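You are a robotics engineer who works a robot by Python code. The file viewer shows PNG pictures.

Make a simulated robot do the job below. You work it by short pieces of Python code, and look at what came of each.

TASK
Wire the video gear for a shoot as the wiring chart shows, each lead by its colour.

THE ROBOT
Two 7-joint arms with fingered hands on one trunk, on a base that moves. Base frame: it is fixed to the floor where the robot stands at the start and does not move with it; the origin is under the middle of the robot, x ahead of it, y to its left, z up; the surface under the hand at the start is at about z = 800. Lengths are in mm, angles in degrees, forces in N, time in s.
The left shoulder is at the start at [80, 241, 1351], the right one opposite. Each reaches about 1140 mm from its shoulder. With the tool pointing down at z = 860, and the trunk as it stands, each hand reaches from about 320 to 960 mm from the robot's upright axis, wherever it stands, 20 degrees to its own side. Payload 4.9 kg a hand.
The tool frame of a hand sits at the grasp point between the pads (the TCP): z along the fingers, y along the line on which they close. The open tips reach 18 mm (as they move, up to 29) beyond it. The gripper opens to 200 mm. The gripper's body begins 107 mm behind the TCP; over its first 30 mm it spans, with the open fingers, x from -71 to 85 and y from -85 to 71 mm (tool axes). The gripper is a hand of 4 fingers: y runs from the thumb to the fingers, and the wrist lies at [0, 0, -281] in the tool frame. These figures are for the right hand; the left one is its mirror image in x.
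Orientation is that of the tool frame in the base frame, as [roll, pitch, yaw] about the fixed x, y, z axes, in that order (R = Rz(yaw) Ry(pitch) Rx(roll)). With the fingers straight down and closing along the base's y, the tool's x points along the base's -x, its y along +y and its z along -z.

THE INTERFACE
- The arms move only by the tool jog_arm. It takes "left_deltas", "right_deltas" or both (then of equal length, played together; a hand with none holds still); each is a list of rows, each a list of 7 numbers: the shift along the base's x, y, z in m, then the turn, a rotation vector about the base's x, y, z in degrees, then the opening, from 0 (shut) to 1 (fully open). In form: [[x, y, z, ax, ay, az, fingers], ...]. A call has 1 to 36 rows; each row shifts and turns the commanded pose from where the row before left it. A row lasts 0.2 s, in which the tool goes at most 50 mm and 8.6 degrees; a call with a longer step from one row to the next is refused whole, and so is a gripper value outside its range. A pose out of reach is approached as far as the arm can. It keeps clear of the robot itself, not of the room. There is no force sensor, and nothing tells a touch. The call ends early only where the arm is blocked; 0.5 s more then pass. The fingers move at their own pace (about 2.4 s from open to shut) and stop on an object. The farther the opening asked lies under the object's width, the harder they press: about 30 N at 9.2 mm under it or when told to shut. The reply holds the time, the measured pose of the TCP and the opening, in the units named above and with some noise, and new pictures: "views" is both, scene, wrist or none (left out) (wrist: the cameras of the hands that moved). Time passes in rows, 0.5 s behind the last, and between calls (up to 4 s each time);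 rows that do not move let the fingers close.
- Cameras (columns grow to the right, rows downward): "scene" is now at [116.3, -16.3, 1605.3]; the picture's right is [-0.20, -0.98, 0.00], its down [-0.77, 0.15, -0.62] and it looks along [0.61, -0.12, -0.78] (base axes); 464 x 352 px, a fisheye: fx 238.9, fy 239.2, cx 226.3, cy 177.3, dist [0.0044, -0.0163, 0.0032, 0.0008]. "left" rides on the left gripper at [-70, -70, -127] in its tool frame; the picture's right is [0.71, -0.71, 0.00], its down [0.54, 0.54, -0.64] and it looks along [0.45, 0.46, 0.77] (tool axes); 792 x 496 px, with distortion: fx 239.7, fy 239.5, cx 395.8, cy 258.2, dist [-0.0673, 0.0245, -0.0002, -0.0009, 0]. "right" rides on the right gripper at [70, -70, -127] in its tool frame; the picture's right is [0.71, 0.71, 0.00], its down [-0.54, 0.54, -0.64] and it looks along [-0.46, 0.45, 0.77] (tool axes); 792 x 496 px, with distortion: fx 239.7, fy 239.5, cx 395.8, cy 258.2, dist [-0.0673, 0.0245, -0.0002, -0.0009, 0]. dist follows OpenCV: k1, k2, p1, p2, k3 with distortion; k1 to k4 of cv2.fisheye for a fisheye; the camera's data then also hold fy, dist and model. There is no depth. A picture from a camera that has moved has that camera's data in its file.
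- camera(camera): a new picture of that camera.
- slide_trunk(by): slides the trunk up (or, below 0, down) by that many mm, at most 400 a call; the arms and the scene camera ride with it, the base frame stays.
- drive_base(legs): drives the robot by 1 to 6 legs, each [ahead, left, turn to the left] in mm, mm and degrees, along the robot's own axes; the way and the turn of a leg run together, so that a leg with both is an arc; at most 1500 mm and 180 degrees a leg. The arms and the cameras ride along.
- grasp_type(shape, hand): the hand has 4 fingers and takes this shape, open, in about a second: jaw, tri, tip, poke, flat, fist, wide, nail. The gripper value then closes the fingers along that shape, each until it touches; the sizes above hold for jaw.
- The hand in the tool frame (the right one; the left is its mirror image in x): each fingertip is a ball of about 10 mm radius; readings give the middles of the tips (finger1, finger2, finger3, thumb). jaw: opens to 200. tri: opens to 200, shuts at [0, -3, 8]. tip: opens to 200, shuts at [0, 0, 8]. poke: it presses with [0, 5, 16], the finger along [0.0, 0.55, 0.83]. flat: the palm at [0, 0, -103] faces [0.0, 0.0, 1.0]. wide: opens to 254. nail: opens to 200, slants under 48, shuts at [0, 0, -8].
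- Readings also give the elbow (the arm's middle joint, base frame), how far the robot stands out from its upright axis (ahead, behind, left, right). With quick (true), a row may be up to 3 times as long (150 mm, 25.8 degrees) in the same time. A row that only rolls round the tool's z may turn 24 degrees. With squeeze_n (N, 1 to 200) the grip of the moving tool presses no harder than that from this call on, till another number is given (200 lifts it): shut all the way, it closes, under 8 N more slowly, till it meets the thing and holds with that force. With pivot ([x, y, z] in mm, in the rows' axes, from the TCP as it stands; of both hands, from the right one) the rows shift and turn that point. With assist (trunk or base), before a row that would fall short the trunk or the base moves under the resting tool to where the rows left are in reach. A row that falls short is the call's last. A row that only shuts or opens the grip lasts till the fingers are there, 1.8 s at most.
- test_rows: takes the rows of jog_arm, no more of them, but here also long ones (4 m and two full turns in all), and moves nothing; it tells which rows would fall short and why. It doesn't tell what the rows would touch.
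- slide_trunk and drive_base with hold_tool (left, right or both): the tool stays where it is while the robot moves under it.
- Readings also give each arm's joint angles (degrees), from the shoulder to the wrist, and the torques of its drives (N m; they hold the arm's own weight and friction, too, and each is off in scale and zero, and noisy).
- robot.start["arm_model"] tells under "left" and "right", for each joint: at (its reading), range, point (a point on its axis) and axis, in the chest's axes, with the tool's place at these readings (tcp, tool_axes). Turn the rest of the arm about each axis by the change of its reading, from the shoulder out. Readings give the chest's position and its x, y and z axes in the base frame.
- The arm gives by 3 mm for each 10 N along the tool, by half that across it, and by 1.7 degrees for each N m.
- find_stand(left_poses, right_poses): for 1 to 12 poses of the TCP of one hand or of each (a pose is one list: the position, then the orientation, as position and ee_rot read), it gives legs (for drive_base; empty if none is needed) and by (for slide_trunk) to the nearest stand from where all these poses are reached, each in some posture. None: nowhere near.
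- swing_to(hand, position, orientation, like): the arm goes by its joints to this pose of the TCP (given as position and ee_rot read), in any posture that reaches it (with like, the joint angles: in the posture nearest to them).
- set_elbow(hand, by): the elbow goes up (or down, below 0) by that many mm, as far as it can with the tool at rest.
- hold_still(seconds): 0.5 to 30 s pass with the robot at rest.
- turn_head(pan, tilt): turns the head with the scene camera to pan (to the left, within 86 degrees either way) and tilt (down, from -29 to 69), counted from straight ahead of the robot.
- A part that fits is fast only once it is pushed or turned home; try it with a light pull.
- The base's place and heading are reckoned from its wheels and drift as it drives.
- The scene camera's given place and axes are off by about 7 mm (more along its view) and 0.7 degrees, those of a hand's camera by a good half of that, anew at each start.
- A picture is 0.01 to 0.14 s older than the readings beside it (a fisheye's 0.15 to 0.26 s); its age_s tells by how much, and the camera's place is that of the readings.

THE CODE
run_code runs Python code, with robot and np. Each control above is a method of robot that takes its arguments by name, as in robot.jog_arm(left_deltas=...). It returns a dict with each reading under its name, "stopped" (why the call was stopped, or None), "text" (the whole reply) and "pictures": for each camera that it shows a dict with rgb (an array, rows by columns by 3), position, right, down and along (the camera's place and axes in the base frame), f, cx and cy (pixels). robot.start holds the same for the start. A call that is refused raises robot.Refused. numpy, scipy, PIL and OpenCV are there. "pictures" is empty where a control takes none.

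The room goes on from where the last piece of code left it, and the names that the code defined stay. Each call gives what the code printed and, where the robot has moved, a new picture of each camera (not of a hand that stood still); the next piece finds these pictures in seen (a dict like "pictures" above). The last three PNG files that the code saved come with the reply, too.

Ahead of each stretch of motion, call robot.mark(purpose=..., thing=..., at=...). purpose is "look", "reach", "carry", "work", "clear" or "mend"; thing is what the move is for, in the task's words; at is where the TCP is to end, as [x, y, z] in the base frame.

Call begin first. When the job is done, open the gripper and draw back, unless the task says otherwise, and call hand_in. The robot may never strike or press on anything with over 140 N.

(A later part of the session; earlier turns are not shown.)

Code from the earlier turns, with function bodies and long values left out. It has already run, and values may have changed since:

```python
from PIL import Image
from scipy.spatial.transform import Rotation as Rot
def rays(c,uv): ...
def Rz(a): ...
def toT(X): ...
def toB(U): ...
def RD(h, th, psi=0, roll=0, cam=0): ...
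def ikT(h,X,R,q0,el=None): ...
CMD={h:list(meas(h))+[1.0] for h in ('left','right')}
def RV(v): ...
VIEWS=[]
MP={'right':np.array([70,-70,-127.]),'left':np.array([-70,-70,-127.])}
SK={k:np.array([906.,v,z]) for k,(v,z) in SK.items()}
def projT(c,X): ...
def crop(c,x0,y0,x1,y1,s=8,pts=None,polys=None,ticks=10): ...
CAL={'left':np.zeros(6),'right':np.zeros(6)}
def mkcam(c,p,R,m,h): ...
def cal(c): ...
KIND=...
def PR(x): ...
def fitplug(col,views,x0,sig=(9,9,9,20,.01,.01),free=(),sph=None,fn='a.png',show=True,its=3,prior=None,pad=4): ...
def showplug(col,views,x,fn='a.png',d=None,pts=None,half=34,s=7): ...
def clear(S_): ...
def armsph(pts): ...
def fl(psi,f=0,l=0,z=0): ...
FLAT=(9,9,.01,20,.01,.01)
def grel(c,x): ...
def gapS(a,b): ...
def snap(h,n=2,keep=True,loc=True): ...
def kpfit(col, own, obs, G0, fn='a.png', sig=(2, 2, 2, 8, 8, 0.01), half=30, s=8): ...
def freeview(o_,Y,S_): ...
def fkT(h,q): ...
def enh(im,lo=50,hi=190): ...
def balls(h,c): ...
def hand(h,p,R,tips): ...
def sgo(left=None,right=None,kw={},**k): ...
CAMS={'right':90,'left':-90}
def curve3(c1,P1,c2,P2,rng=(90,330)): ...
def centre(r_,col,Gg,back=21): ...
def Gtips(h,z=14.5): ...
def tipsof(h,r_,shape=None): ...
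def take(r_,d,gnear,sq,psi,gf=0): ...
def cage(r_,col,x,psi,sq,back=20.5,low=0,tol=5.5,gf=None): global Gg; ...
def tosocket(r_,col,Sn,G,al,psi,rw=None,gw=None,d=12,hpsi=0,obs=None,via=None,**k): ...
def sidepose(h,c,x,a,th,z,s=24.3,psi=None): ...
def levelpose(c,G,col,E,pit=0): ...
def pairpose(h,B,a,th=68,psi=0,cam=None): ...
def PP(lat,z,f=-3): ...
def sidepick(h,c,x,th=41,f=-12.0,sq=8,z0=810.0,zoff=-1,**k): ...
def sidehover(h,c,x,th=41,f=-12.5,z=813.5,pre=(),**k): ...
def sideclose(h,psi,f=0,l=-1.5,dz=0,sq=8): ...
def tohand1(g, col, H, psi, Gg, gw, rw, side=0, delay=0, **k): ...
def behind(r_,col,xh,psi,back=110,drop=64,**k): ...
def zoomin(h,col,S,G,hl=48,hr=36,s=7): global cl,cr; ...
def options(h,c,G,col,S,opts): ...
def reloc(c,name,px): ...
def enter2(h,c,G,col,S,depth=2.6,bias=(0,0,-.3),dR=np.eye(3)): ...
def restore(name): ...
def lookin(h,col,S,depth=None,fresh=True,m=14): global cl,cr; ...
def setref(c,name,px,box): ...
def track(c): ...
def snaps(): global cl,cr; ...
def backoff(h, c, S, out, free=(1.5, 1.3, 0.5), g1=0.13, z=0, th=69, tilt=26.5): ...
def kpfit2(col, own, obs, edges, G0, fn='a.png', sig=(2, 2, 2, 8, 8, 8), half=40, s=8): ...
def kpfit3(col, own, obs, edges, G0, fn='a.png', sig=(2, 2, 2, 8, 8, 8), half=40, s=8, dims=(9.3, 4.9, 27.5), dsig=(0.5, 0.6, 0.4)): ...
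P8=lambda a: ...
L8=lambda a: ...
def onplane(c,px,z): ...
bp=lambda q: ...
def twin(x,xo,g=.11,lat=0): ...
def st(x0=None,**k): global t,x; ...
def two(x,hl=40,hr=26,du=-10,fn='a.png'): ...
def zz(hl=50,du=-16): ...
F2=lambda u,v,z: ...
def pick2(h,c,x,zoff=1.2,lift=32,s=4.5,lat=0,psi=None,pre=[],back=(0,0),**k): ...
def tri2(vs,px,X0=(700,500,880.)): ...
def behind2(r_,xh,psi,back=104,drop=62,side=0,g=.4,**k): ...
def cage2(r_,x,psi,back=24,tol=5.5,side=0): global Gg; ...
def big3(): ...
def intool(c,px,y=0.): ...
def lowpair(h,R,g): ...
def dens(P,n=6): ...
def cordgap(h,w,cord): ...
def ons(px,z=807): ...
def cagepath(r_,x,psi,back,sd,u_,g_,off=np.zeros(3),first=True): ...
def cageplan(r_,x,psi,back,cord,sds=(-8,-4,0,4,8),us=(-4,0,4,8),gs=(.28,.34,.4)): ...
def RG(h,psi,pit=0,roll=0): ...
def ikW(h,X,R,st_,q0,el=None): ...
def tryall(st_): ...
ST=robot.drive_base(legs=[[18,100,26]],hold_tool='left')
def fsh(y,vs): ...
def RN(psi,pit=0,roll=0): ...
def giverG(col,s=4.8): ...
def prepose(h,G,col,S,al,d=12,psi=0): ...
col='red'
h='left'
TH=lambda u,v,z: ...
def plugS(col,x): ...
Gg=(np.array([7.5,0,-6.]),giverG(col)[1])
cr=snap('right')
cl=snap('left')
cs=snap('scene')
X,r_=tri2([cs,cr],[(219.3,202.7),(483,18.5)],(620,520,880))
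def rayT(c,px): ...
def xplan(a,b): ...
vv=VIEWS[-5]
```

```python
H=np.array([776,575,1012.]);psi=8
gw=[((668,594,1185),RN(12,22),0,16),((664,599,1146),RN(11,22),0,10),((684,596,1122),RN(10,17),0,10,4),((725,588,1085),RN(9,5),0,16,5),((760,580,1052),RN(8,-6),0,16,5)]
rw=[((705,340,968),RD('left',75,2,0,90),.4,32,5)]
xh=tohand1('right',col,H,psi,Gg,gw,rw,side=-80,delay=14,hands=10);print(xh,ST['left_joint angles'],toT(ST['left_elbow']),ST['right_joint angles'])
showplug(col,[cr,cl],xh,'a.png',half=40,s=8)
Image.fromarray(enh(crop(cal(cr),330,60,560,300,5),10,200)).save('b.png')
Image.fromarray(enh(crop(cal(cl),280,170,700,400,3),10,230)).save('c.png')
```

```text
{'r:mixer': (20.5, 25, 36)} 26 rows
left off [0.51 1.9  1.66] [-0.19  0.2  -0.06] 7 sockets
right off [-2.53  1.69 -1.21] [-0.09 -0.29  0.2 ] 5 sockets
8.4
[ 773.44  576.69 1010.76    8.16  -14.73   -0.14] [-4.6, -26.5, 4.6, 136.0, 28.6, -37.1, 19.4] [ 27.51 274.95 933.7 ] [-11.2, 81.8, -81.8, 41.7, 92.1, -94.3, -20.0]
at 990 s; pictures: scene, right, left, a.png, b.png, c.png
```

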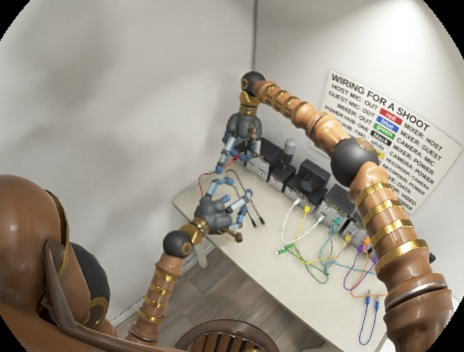

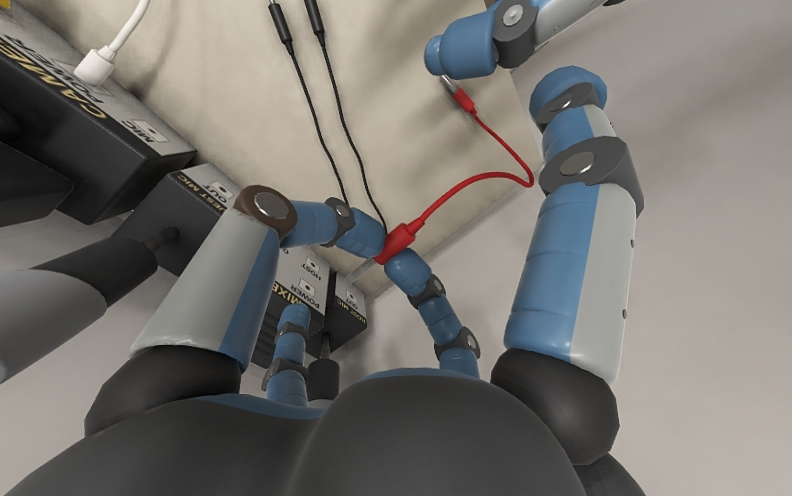

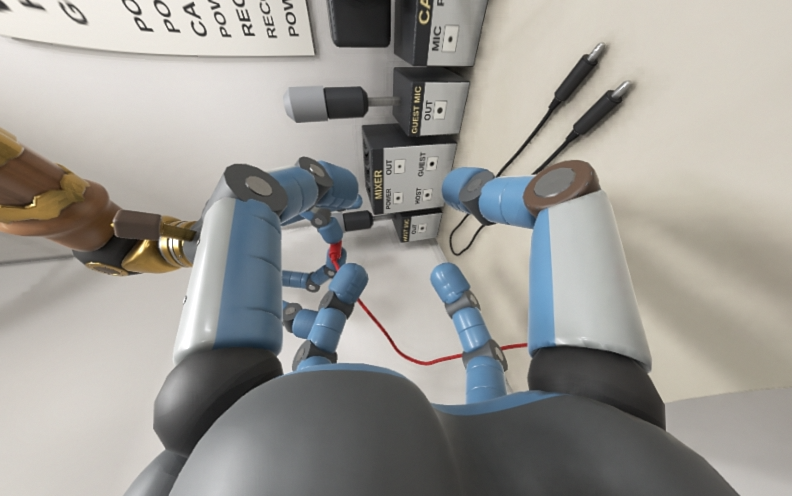

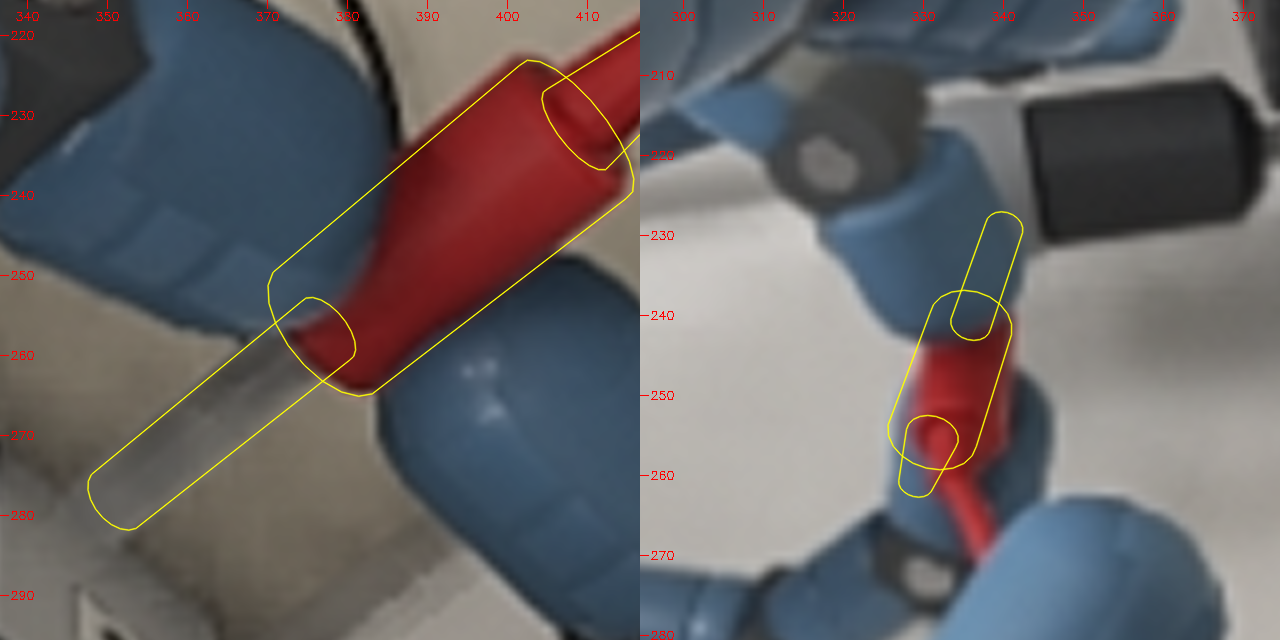

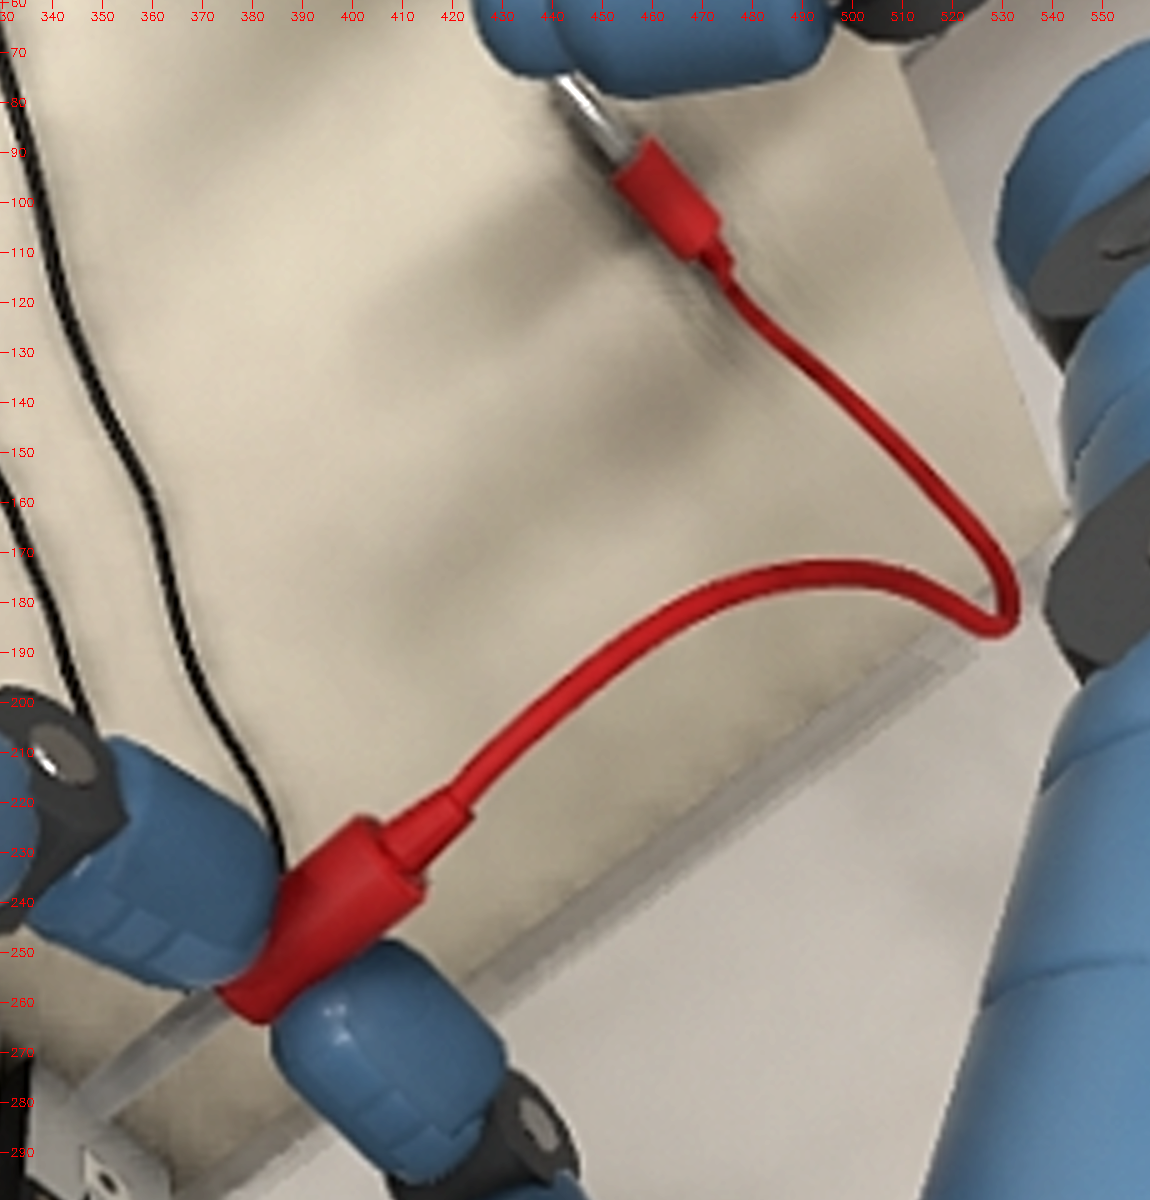

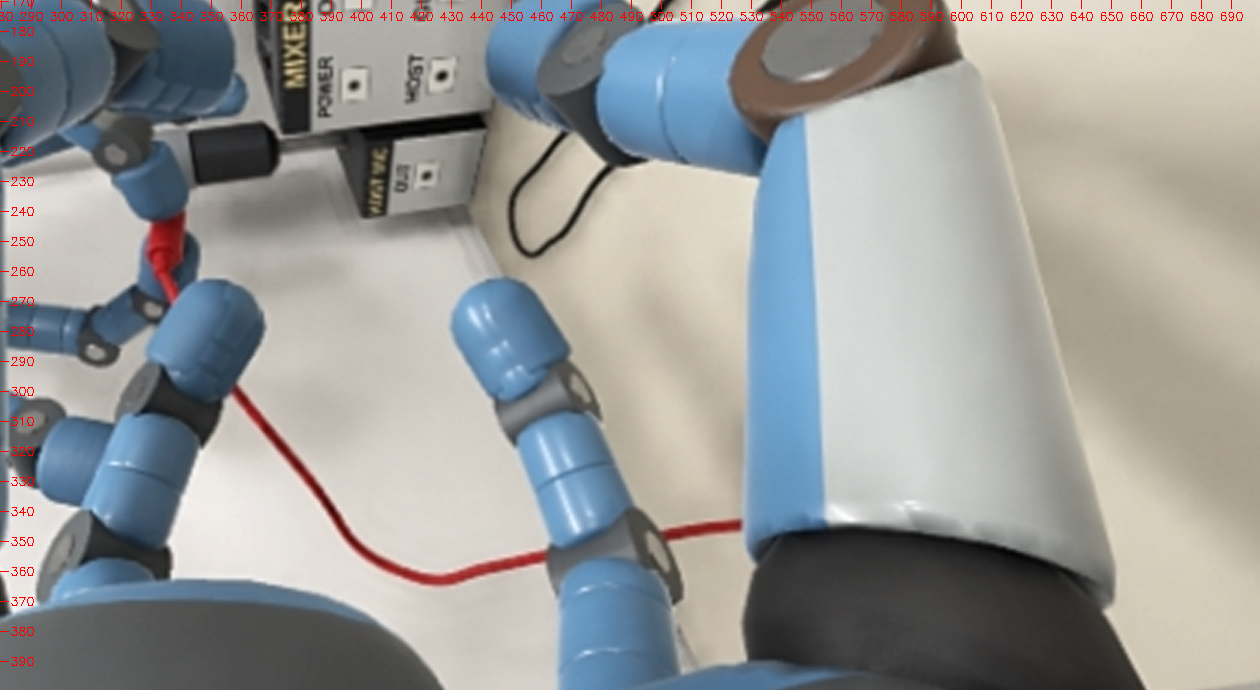

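```python
PRr=[(421,220),(432,208),(447,194),(465,181),(485,174.5),(503,174),(517,180),(527,185),(532,180),(527,167),(512,150),(495,133),(480,121),(474,113)]
PLl=[(333,259),(336,265),(339,271),(348,285),(358,299),(375,320),(392,342),(402,355),(414,361),(427,363),(445,358),(462,355),(502,347),(527,344),(580,338)]
Y=curve3(cr,PRr,cl,PLl,rng=(90,380));print(np.c_[(Y[:,:3]-xh[:3])@Rz(psi),Y[:,3]].round(1))
obs=[(cr,(-28,0,0),(408.3,230.3),.6),(cr,(-39,0,0),(421.3,220.3),.7),(cr,(0,0,0),(376.3,259),.8),(cr,(28,0,0),(347.8,280.5),1.),(cl,(-28,0,0),(334.3,253.5),.7),(cl,(-39,0,0),(333.2,258.5),.7)]
x,Gg=kpfit(col,cr,obs,Gg,sig=(3,1.5,3,8,8,.01),half=40,s=8);print((balls('right',cr)[[1,3]]-x[:3])@PR(x))
xb=fitplug(col,[cr],[*onplane(cr,(463,99),808),808.2,-100,0,0],sig=FLAT,show=False);print('twin',xb)
```

```text
[[ -23.6    1.7    0.9    0.1]
 [ -33.3    2.6   -1.8    0.2]
 [ -45.7    5.    -5.6    0.2]
 [ -60.    10.7  -12.     0.2]
 [-118.8  112.8 -185.     0.1]
 [ -88.4   40.   -33.5    0.2]
 [-119.5  100.1 -102.1    0.1]
 [-118.7  101.6  -85.2    0.1]
 [-118.3   88.6  -68.2    0.4]
 [-113.1   62.3  -50.9    0.2]
 [-133.    70.8 -105.2    0.2]
 [-141.2   57.9 -137.4    0.2]
 [ -89.6   -8.4  -16.4    0.1]
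 [-155.7   42.1 -192.9    0.3]]
res [-0.56  0.43 -0.25 -0.36 -0.16 -0.54  0.2   0.27 -0.21  0.56 -0.1   1.16] plug [ 774.39  577.09 1009.04    6.54   -8.4    -0.14] 
 in hand: centre [ 6.1   0.26 -4.6 ] axis [-99.35  -2.83 -10.99] pin end [-35.63  -0.93  -9.21] | pin at [ 815.67  581.82 1002.9 ]
[[  6.06  14.32   2.05]
 [  6.86 -12.66   2.46]]
twin [613.89 578.32 808.2  -76.78  -0.     0.  ]
at 990 s; pictures: a.png
```

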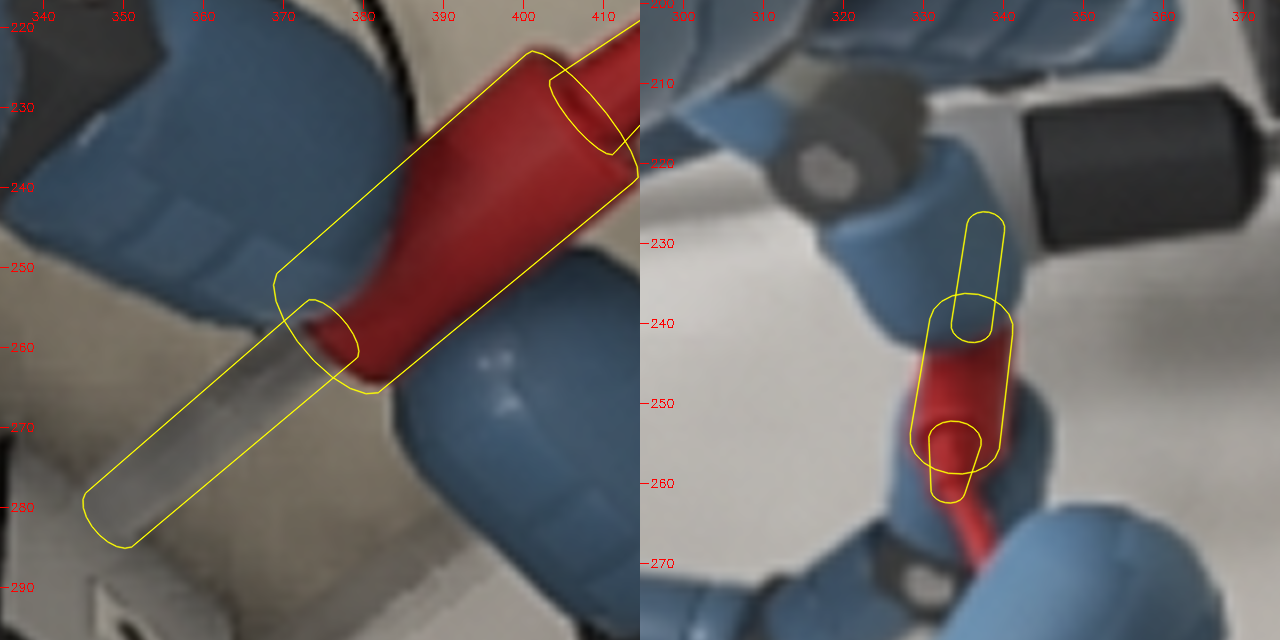

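```python
x2=fitplug(col,[cr,cl],x,sig=(3,3,3,6,6,.01),fn='a.png');print(x2,x)
def cagepath(r_,x,psi,back,sd,u_,g_,off=np.zeros(3),first=True,ws=-80):
    Rr=RD(r_,90,psi,0,CAMS[r_]);pc=x[:3]+PR(x)[:,0]*(13.85-back)-8*Rr[:,2]+off;g1=.17 if KIND[col]=='jack' else .155
    w=[(pc+fl(psi,-120,.5*(sd+ws),-52),RD(r_,77,psi,0,CAMS[r_]),g_,24)] if first else []
    return w+[(pc+fl(psi,-102,sd,-30+u_*.5),RD(r_,82,psi,0,CAMS[r_]),g_,22),(pc+fl(psi,-62,sd,u_-2),Rr,g_,18,4.7),(pc+fl(psi,-32,sd*.7,u_*.7),Rr,min(g_,.31),10),(pc+fl(psi,-14,sd*.25,u_*.25),Rr,g1+.05,7),(pc,Rr,g1,6)]
CORD=xh[:3]+dens([(-24,1.7,.9),(-33,2.6,-1.8),(-46,5,-5.6),(-60,10.7,-12),(-74,22,-21),(-88,40,-33),(-105,70,-52),(-118,98,-80),(-128,85,-108),(-141,58,-137),(-155,42,-190)])@Rz(psi).T
best=cageplan('left',x2,psi,24.5,CORD,sds=(-16,-10,-4,2),us=(-14,-8,-2),gs=(.3,.36,.42))
```

```text
[ 773.44  577.41 1008.53    7.28  -10.8    -0.14] [ 774.39  577.09 1009.04    6.54   -8.4    -0.14]
[(11, -6, -16, 2, -14, 0.42), (11, -6, -18, -4, -14, 0.42), (11, -6, -18, -4, -14, 0.36), (10, -6, -16, 2, -14, 0.36), (10, -6, -24, -10, -14, 0.42), (10, -6, -24, -10, -14, 0.36), (10, -6, -24, -10, -14, 0.3), (8, -6, -18, -4, -14, 0.3)]
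at 990 s; pictures: a.png
```

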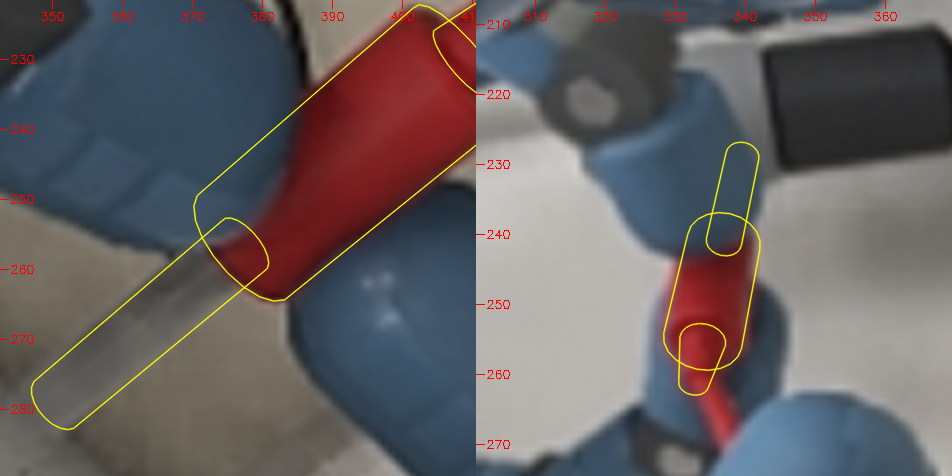

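```python
x=(2*x2+x)/3;Gg=grel(cr,x)
o_=-cl['off']*[.5,.5,.5]-Rz(psi)[:,0]*.5-[0,0,.3];w=cagepath('left',x,psi,24.5,-4,-14,.38,o_);print(cordgap('left',w,CORD))
robot.mark(purpose='reach',thing='red plug, from the other hand',at=toB(w[-1][0]).tolist())
sgo(left=w,hands=-3,kw=dict(quiet=True));d=centre('left',col,Gg,24.5);print(d,ST['right_finger_gap'],ST['left_joint angles'],toT(ST['left_elbow']))
```

```text
[(52, 52, 18), (45, 45, 18), (35, 35, 18), (26, 26, 18), (22, 22, 18), (20, 20, 18), (15, 15, 37), (12, 10, 41), (12, 9, 41), (15, 8, 45), (18, 7, 48), (19, 5, 48), (11, 2, 49), (12, 0, 49), (14, -1, 50), (10, -4, 50), (12, -4, 50), (15, -4, 51)]
{'b:hands': (6.6, 17, 18, 20)} 18 rows
left off [ 0.36  0.03 -0.18] [-0.13  0.08 -0.14] 5 sockets
right off [-2.5   1.76 -1.13] [-0.09 -0.29  0.19] 5 sockets
ring error [-0.29  1.71  0.55] [[-26.9, -0.1, 7.6], [0.1, 27.5, 8.1], [27.2, 0.2, 8.0], [0.5, -26.9, 8.4]]
[0.41 1.08 1.41] 8.4 [-13.8, -11.6, 20.0, 121.8, 52.6, -29.6, 0.6] [128.72 333.66 904.  ]
at 994 s; pictures: scene, left, a.png
```

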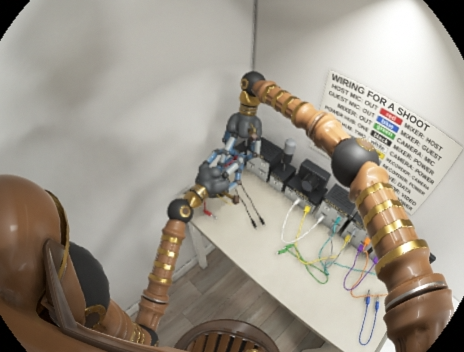

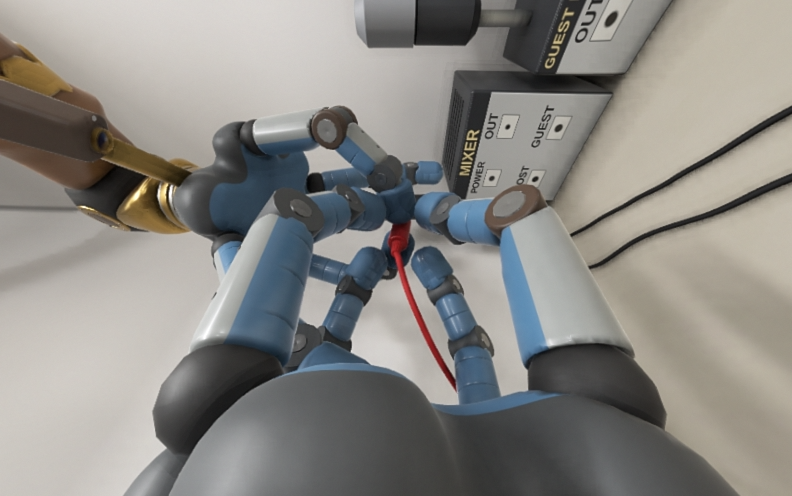

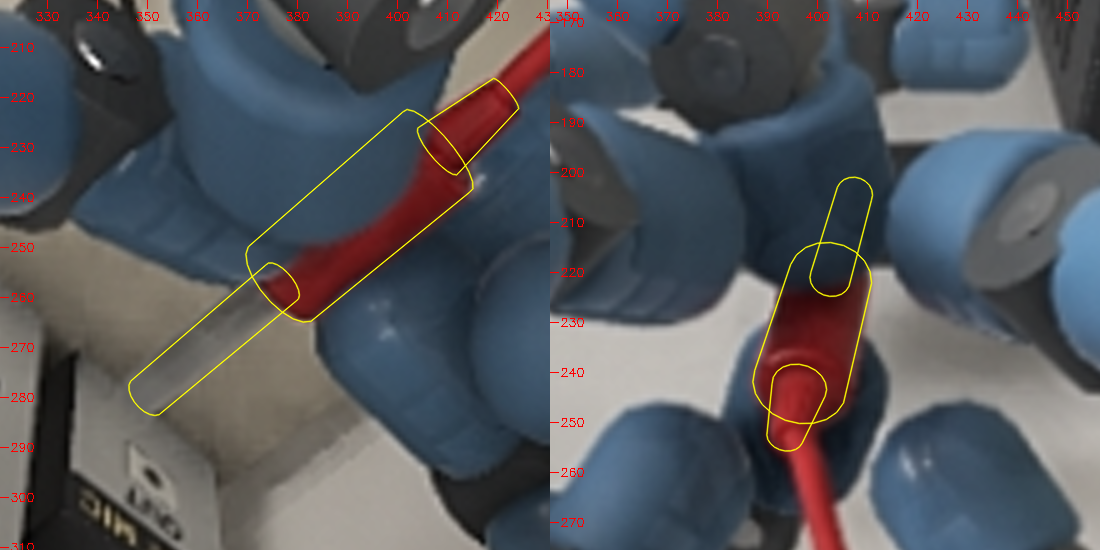

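```python
t=take('left',d+[0,0,-.6],.135,10,psi,0);print(np.hypot(t[:,0],t[:,1]));Gc=Gtips('left',19)
S=Sx=SK['hmic'];print(S)
for al,yw in ((10,0),(10,4),(12,4),(12,7)):
    pe,Re_=prepose('left',Gc,col,S,al,-2,yw);c_=clear(hand('left',pe,Re_,t));print(al,yw,pe.round(),{k:round(float(v_[0]),1) for k,v_ in c_.items() if v_[0]<25})
for al,yw in ((20,0),(20,4),(20,7),(22,7)):
  for du in (-50,-23):
    R_=RD('left',90-al,yw,0,90);pe=S+[du,0,0]-R_@[0,0,9];c_=clear(hand('left',pe,R_,t));print(al,yw,pe.round(),{k:round(float(v_[0]),1) for k,v_ in c_.items() if v_[0]<25})
```

```text
cage [[-13.6, 0.5, 7.8], [-1.2, 14.9, 9.7], [14.0, -1.2, 7.8], [0.0, -12.7, 9.1]]
[13.61 14.95 14.05 12.7 ]
[907.63 687.9  839.75]
10 0 [849. 687. 850.] {'table': -2.3, 'wall': 1.0}
10 4 [850. 683. 850.] {'table': -2.3, 'wall': 13.6}
12 4 [850. 683. 852.] {'table': 1.4, 'wall': 13.4}
12 7 [850. 680. 852.] {'table': 1.4, 'wall': 20.1}
20 0 [849. 688. 843.] {'table': -0.7, 'wall': 0.0}
20 0 [876. 688. 843.] {'table': -0.7, 'wall': 0.0, 'hmic': 5.9, 'mixer': 23.9}
20 4 [849. 687. 843.] {'table': -0.7, 'wall': 8.3}
20 4 [876. 687. 843.] {'table': -0.7, 'wall': 8.3, 'hmic': 6.6, 'mixer': 22.6}
20 7 [849. 687. 843.] {'table': -0.7, 'wall': 12.0}
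20 7 [876. 687. 843.] {'table': -0.7, 'wall': 12.0, 'hmic': 7.1, 'mixer': 21.6}
22 7 [849. 687. 843.] {'table': 1.4, 'wall': 11.8}
22 7 [876. 687. 843.] {'table': 1.4, 'wall': 11.8, 'hmic': 6.7, 'mixer': 21.0}
at 996 s; pictures: scene, left
```

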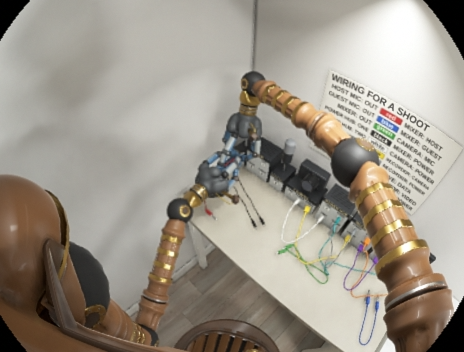

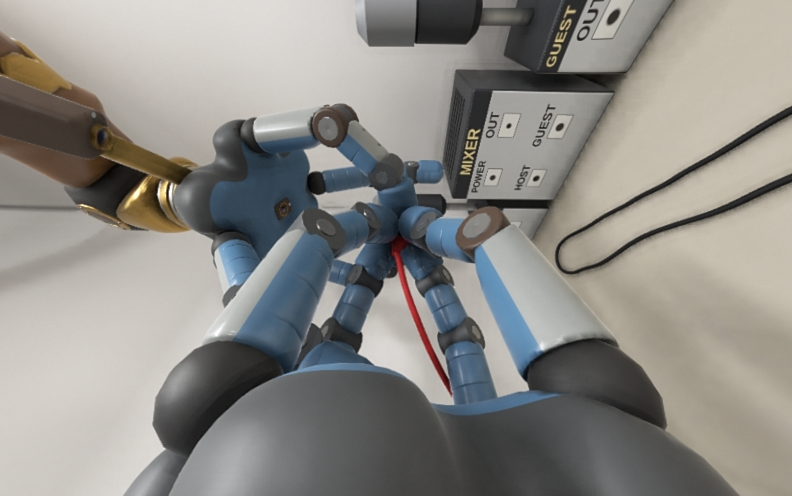

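```python
def insph(S,al,yw,ring=(-60,-50,-23),tl=21):
    o=[];t=tipsof('left',14,'jaw')
    for du,a_,dz in ((ring[0],al,13 if al>5 else 0),(ring[1],tl,0),(ring[2],tl,0)):
        R_=RD('left',90-a_,yw,0,90);o.append(hand('left',S+[du,0,dz]-R_@[0,0,9],R_,t))
    return np.concatenate(o)
def obsR(S,other,near,Xs,n=9000,seed=0,gap=22,zc=22,elev=(42,80),umax=880,yaw=(20,150)):
    rs=np.random.RandomState(seed);best=(-9,);H0=hand('right',np.zeros(3),np.eye(3),tipsof('right',30,'nail'));X=Xs[0];sh_=fkT('right',np.array(ST['right_joint angles']))[2][1]
    lo=np.array([-230,-200,60,yaw[0],-35,-45.]);hi=np.array([-20,20,240,yaw[1],35,50.])
    for i in range(n):
        y=lo+(hi-lo)*rs.rand(6) if i<n/2 or best[0]<-8 else np.clip(best[1]+(hi-lo)*rs.randn(6)*.03,lo,hi)
        p=S+y[:3];R=RG('right',*y[3:])
        if np.linalg.norm(p-281*R[:,2]-sh_)>825: continue
        c=mkcam(cr,p,R,CAL['right'],'right');uv=projT(c,np.r_[[X],X+np.eye(3)])
        if not(80<uv[0,0]<712 and 60<uv[0,1]<440): continue
        o_=toT(c['position']);el=np.degrees(np.arcsin((o_-X)[2]/np.linalg.norm(o_-X)))
        if not elev[0]<el<elev[1] or o_[0]>umax: continue
        J=(uv[1:]-uv[0]).T;sc=abs(np.linalg.det(J[:,[0,1]]))**.5-.004*np.hypot(y[4],y[5])
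        if sc<=best[0]: continue
        a=np.c_[p+H0[:,:3]@R.T,H0[:,3]];fr=min(min(freeview(o_,Y,a[:-3])-10,freeview(o_,Y,near)) for Y in Xs);sc-=.3*max(0,3-fr)
        if sc<=best[0] or min(v[0] for v in clear(a).values())<zc or gapS(a,other)[0]<gap: continue
        best=(sc,y,p,R,fr,uv[0],el,o_)
    print(round(best[0],2),best[1].round(),round(best[4]),best[5].round(),round(best[6]),(best[7]-S).round());return best[2],best[3],best[1]
oth=insph(S,12.5,4);near=oth[:len(oth)//3*2];Xs=[S+[-4,0,0],S+[-20,0,4],S+[-32,0,7]]
OB=[obsR(S,oth,near,Xs,seed=k,yaw=yw) for k,yw in enumerate(((20,150),(20,150),(20,90),(60,150)))]
for p_,R_,y in OB: q,e,pts=ikT('right',p_,R_,[5,70,-80,70,95,-70,-y[3]]);print(q.round(),round(e,1),pts[3].round(),min((round(float(v_[0])),k) for k,v_ in clear(armsph(pts)).items()))
```

```text
1.86 [-144. -162.  136.  116.   -2.   11.] 6 [83. 65.] 53 [ -35. -186.  251.]
1.88 [-118. -172.  156.  137.  -24.    9.] 6 [82. 70.] 66 [ -46. -126.  291.]
1.78 [-168. -113.  141.   90.   12.   23.] 5 [81. 64.] 46 [ -60. -204.  216.]
1.85 [-124. -193.  118.  128.   -7.    4.] 6 [81. 66.] 52 [ -31. -194.  248.]
[  -4.   85.  -96.   58.   98.  -89. -119.] 0.0 [ 752.  151. 1307.] (149, 'wall')
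[ -16.   89. -106.   49.   89. -100. -136.] 0.0 [ 693.  222. 1332.] (82, 'wall')
[   0.   78.  -85.   59.  102.  -80. -102.] 0.0 [ 764.  118. 1260.] (111, 'back')
[  -0.   84.  -96.   68.   86.  -90. -124.] 0.0 [ 768.  123. 1298.] (173, 'back')
at 996 s; pictures: none, as the robot has not moved
```

```python
def obsR(S,other,near,Xs,n=14000,seed=0,gap=22,zc=22,elev=(38,80),umax=885,yaw=(20,150),tilt=.002):
    rs=np.random.RandomState(seed);best=(-9,);H0=hand('right',np.zeros(3),np.eye(3),tipsof('right',30,'nail'));X=Xs[0];sh_=fkT('right',np.array(ST['right_joint angles']))[2][1]
    lo=np.array([-260,-220,20,yaw[0],-50,-45.]);hi=np.array([-20,40,260,yaw[1],60,70.])
    for i in range(n):
        y=lo+(hi-lo)*rs.rand(6) if i<n/2 or best[0]<-8 else np.clip(best[1]+(hi-lo)*rs.randn(6)*.025,lo,hi)
        p=S+y[:3];R=RG('right',*y[3:]);o_=p+R@MP['right'];D=np.linalg.norm(o_-X);el=np.degrees(np.arcsin((o_-X)[2]/D))
        if not elev[0]<el<elev[1] or o_[0]>umax or D>290 or np.linalg.norm(p-281*R[:,2]-sh_)>825: continue
        c=mkcam(cr,p,R,CAL['right'],'right');uv=projT(c,np.r_[[X],X+np.eye(3)])
        if not(100<uv[0,0]<692 and 70<uv[0,1]<440): continue
        J=(uv[1:]-uv[0]).T;sc=abs(np.linalg.det(J[:,[0,1]]))**.5-tilt*np.hypot(y[4],y[5])
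        if sc<=best[0]: continue
        a=np.c_[p+H0[:,:3]@R.T,H0[:,3]];fr=min(min(freeview(o_,Y,a[:-3])-10,freeview(o_,Y,near)) for Y in Xs);sc-=.3*max(0,3-fr)
        if sc<=best[0] or min(v[0] for v in clear(a).values())<zc or gapS(a,other)[0]<gap: continue
        best=(sc,y,p,R,fr,uv[0],el,o_)
    print(round(best[0],2),best[1].round(),round(best[4]),best[5].round(),round(best[6]),(best[7]-S).round());return best[2],best[3],best[1]
OB=[obsR(S,oth,near,Xs,seed=k,yaw=yw) for k,yw in enumerate(((-20,150),(20,150),(-20,60),(20,90),(60,150)))]
for p_,R_,y in OB: q,e,pts=ikT('right',p_,R_,[5,70,-80,70,95,-70,-y[3]]);print(q.round(),round(e,1),pts[3].round(),min((round(float(v_[0])),k) for k,v_ in clear(armsph(pts)).items()))
```

```text
1.06 [-60. -29. 176. 114.  60. -44.] 6 [536.  71.] 44 [ -31. -188.  186.]
1.08 [-20. -25. 209.  50.  60. -14.] 3 [553.  71.] 49 [ -91. -169.  218.]
Traceback (most recent call last):
  File "code544", line 16, in <module>
    OB=[obsR(S,oth,near,Xs,seed=k,yaw=yw) for k,yw in enumerate(((-20,150),(20,150),(-20,60),(20,90),(60,150)))]
        ~~~~^^^^^^^^^^^^^^^^^^^^^^^^^^^^^
  File "code544", line 15, in obsR
    print(round(best[0],2),best[1].round(),round(best[4]),best[5].round(),round(best[6]),(best[7]-S).round());return best[2],best[3],best[1]
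                           ~~~~^^^
IndexError: tuple index out of range
at 996 s; pictures: none, as the robot has not moved
```

```python
cz=mkcam(cr,np.zeros(3),np.eye(3),CAL['right'],'right')
def obsR(S,other,near,Xs,n=5000,seed=0,gap=22,zc=22,elev=(38,80),umax=885,tilt=.004,Dm=(130,300),wmax=825):
    rs=np.random.RandomState(seed);best=(-9,);H0=hand('right',np.zeros(3),np.eye(3),tipsof('right',30,'nail'));X=Xs[0];sh_=fkT('right',np.array(ST['right_joint angles']))[2][1]
    lo=np.array([Dm[0],elev[0],0,95,65,-180.]);hi=np.array([Dm[1],elev[1],85,695,200,180.])
    for i in range(n):
        y=lo+(hi-lo)*rs.rand(6) if i<n/2 or best[0]<-8 else np.clip(best[1]+(hi-lo)*rs.randn(6)*.025,lo,hi)
        e,a=np.radians(y[1:3]);dv=np.array([-np.cos(e)*np.sin(a),-np.cos(e)*np.cos(a),np.sin(e)]);o_=X+dv*y[0]
        if o_[0]>umax: continue
        dt=toT(rays(cz,y[None,3:5]))[0];dt/=np.linalg.norm(dt);ax=np.cross(dt,-dv);R=RV(-dv*y[5])@RV(ax/np.linalg.norm(ax)*np.degrees(np.arccos(dt@-dv)));p=o_-R@MP['right']
        tl=np.degrees(np.arccos(-R[2,2]))
        if tl>75 or np.linalg.norm(p-281*R[:,2]-sh_)>wmax: continue
        c=mkcam(cr,p,R,CAL['right'],'right');uv=projT(c,np.r_[[X],X+np.eye(3)]);J=(uv[1:]-uv[0]).T;sc=abs(np.linalg.det(J[:,[0,1]]))**.5-tilt*tl
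        if sc<=best[0]: continue
        a=np.c_[p+H0[:,:3]@R.T,H0[:,3]];fr=min(min(freeview(o_,Y,a[:-3])-8,freeview(o_,Y,near)) for Y in Xs);sc-=.3*max(0,3-fr)
        if sc<=best[0] or min(v[0] for v in clear(a).values())<zc or gapS(a,other)[0]<gap: continue
        best=(sc,y,p,R,fr,uv[0],tl,o_)
    if best[0]<-8: print('none');return None
    p,R=best[2:4];e=Rot.from_matrix(R@RG('right',0).T).as_euler('ZYX',degrees=True)*[1,-1,1];q,er,pts=ikT('right',p,R,[5,70,-80,70,95,-70,-e[0]])
    print(round(best[0],2),'TCP',(p-S).round(),'RG',e.round(),'free',round(best[4]),best[5].round(),'cam',(best[7]-S).round(),q.round(),round(er,1));return p,R
OB=[obsR(S,oth,near,Xs,seed=k) for k in range(5)]
```

```text
2.62 TCP [ -19. -139.  137.] RG [-152.  -48.   40.] free 7 [75. 57.] cam [-74. -15. 224.] [ -21.   70.  -84.   47.   17. -105.  171.] 0.0
2.65 TCP [ -19. -132.  137.] RG [-142.  -50.   48.] free 6 [74. 56.] cam [-90.  -8. 211.] [ -22.   71.  -92.   46.   19. -104.  171.] 0.0
1.98 TCP [  10. -124.  148.] RG [-147.  -60.   42.] free 7 [ 79. 168.] cam [-69. -13. 232.] [ -21.   63.  -72.   48.   -7. -101.  170.] 0.0
2.6 TCP [ -20. -140.  134.] RG [-146.  -51.   43.] free 6 [74. 57.] cam [-88. -20. 216.] [ -19.   67.  -84.   51.   10. -106.  170.] 0.0
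1.76 TCP [-108. -125.   85.] RG [-127.    2.  -13.] free 3 [587.  60.] cam [-94. -41. 222.] [ -3.  76. -86.  52.  90. -81. 116.] 0.0
at 996 s; pictures: none, as the robot has not moved
```

```python
def evobs(S,dp,e,other,near,Xs):
    p=S+np.array(dp,float);R=RG('right',*e);c=mkcam(cr,p,R,CAL['right'],'right');X=Xs[0];uv=projT(c,np.r_[[X],X+np.eye(3)]);J=(uv[1:]-uv[0]).T;o_=toT(c['position'])
    a=hand('right',p,R,tipsof('right',30,'nail'));q,er,pts=ikT('right',p,R,[5,70,-80,70,95,-70,-e[0]])
    print(dp,e,'px',uv[0].round(),'mm',np.linalg.norm(J,axis=0).round(1),'cam',(o_-S).round(),'free',round(min(freeview(o_,Y,a[:-3]) for Y in Xs)),round(min(freeview(o_,Y,near) for Y in Xs)),'gap',round(gapS(a,other)[0]),min((round(float(v_[0])),k) for k,v_ in clear(a).items()),q.round(),round(er,1))
    return p,R
for dp,e in (((-153,-76,127),(61,28,45)),((-150,-70,155),(61,28,45)),((-150,-50,160),(61,28,40)),((-135,-45,165),(65,22,32)),((-140,-60,150),(70,20,35)),((-125,-40,170),(70,12,25)),((-140,-40,175),(55,25,40))): evobs(S,dp,e,oth,near,Xs)
```

```text
(-153, -76, 127) (61, 28, 45) px [95. 72.] mm [3.  1.8 1.8] cam [ -77. -217.  133.] free 21 3 gap 17 (21, 'wall') [ 11.  64. -78.  67. 104. -58. -97.] 0.0
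(-150, -70, 155) (61, 28, 45) px [82. 13.] mm [3.6 2.5 2.1] cam [ -74. -211.  161.] free 31 3 gap 35 (15, 'wall') [ 10.  65. -76.  67. 103. -60. -95.] 0.0
(-150, -50, 160) (61, 28, 40) px [106. -11.] mm [3.4 2.7 1.9] cam [ -81. -193.  176.] free 35 3 gap 35 (-5, 'wall') [  8.  67. -76.  68.  97. -58. -89.] 0.0
(-135, -45, 165) (65, 22, 32) px [182.  37.] mm [2.  1.6 1.1] cam [ -66. -183.  207.] free 32 5 gap 47 (-22, 'wall') [  2.  70. -73.  61.  92. -67. -86.] 0.0
(-140, -60, 150) (70, 20, 35) px [140.  53.] mm [2.6 1.6 1.2] cam [ -54. -189.  189.] free 25 5 gap 33 (-13, 'wall') [  0.  69. -71.  55.  97. -73. -96.] 0.0
(-125, -40, 170) (70, 12, 25) px [214.  76.] mm [1.6 1.2 0.7] cam [ -52. -163.  242.] free 26 6 gap 58 (-40, 'wall') [ -9.  75. -68.  43.  88. -81. -90.] 0.0
(-140, -40, 175) (55, 25, 40) px [146.   9.] mm [2.4 2.2 1.5] cam [ -85. -189.  196.] free 36 3 gap 50 (-11, 'wall') [  7.  68. -75.  68.  94. -59. -80.] 0.0
at 996 s; pictures: none, as the robot has not moved
```

```python
EXCL={'hmic'}
def obsway(S,p0,psi):
    pL,RL=S+[-150,-82,131],RG('right',61,28,45);zt=max(p0[2]+35,pL[2]+105)
    return [(p0+[-22,-10,24],RG('right',psi+5,-9),None,20),((775,(p0[1]+pL[1])/2-25,zt),RG('right',22,0,10),None,30),((755,pL[1]-60,zt-15),RG('right',45,15,28),None,26),(pL+[0,-42,40],RG('right',57,25,42),None,20),(pL,RL,None,15)],(pL,RL)
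gw,ob_=obsway(S,CMD['right'][0]+fl(psi,38,0,55),psi)
rw=[(None,None,None)]*3+[((758,605,985),RD('left',86,8,0,90),None,16,4),((782,655,918),RD('left',80,6,0,90),None,20,5)]
x=tosocket('left',col,'hmic',Gc,12.5,psi,rw=rw,gw=gw,d=9,hpsi=4,via=[-22,-6,14],obs=ob_,room=3);T0=np.array(ST['left_joint torques'])
def zz(hl=50,du=-16,y0=180):
    o,w_=(cl,cr) if h=='right' else (cr,cl);m=projT(cal(o),S+[du,0,0])[0].astype(int);print('socket px',projT(cal(o),np.array([S])),projT(cal(w_),np.array([S])))
    Image.fromarray(enh(crop(cal(o),m[0]-hl,m[1]-40,m[0]+hl,m[1]+40,int(700/hl),ticks=5),30,170)).save('b.png')
    x0=368 if h=='right' else 378
    Image.fromarray(enh(crop(cal(w_),x0,y0,x0+40,264,13,ticks=5),10,240)).save('c.png')
cr=snap('right',6);cl=snap('left',4);zz(70,-30)
```

```text
cage [[-13.6, 0.5, 7.8], [-1.2, 14.9, 9.7], [14.0, -1.2, 7.8], [0.6, -13.1, 7.6]]
{'l:table': (2.4, 16, 48), 'l:wall': (13.4, 16, 77)} 17 rows
left pos [839.22 684.07 852.3 ] err [ 0.07  1.25 -0.04] rot [-0.08  0.12  0.05] gap 7.0 q [ -9.5   7.2  28.2  90.7  60.9 -44.4 -21.4] el [261.83 373.35 909.2 ]
right pos [754.91 606.45 969.9 ] err [-2.72  0.55 -0.85] rot [ 0.17 -0.1  -0.2 ] gap 39.6 q [ 11.1  60.8 -72.8  69.8  97.8 -61.1 -94.2] el [ 759.75   27.23 1142.2 ]
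left off [-0.6  -1.75  1.12] [-0.03  0.15  0.02] 2 sockets
no sockets
right off [-2.97  0.58 -1.17] [ 0.13 -0.06 -0.16] 0 sockets
plug [857.12 683.3  849.92   4.02 -12.65  -0.02] pin-socket [-9.64 -1.73  0.97]
[[-13.6, 0.5, 7.8], [-1.2, 14.9, 9.7], [14.0, -1.2, 7.8], [0.6, -13.1, 7.6]] [1.89, 17.08, 0.02, 11.99, 1.88, 0.59, 0.12]
no sockets
right off [-2.97  0.58 -1.17] [ 0.13 -0.06 -0.16] 0 sockets
left off [-0.6  -1.75  1.13] [-0.03  0.15  0.02] 2 sockets
socket px [[90.3  70.66]] [[396.4  200.65]]
at 1001 s; pictures: scene, right, left, a.png, b.png, c.png
```

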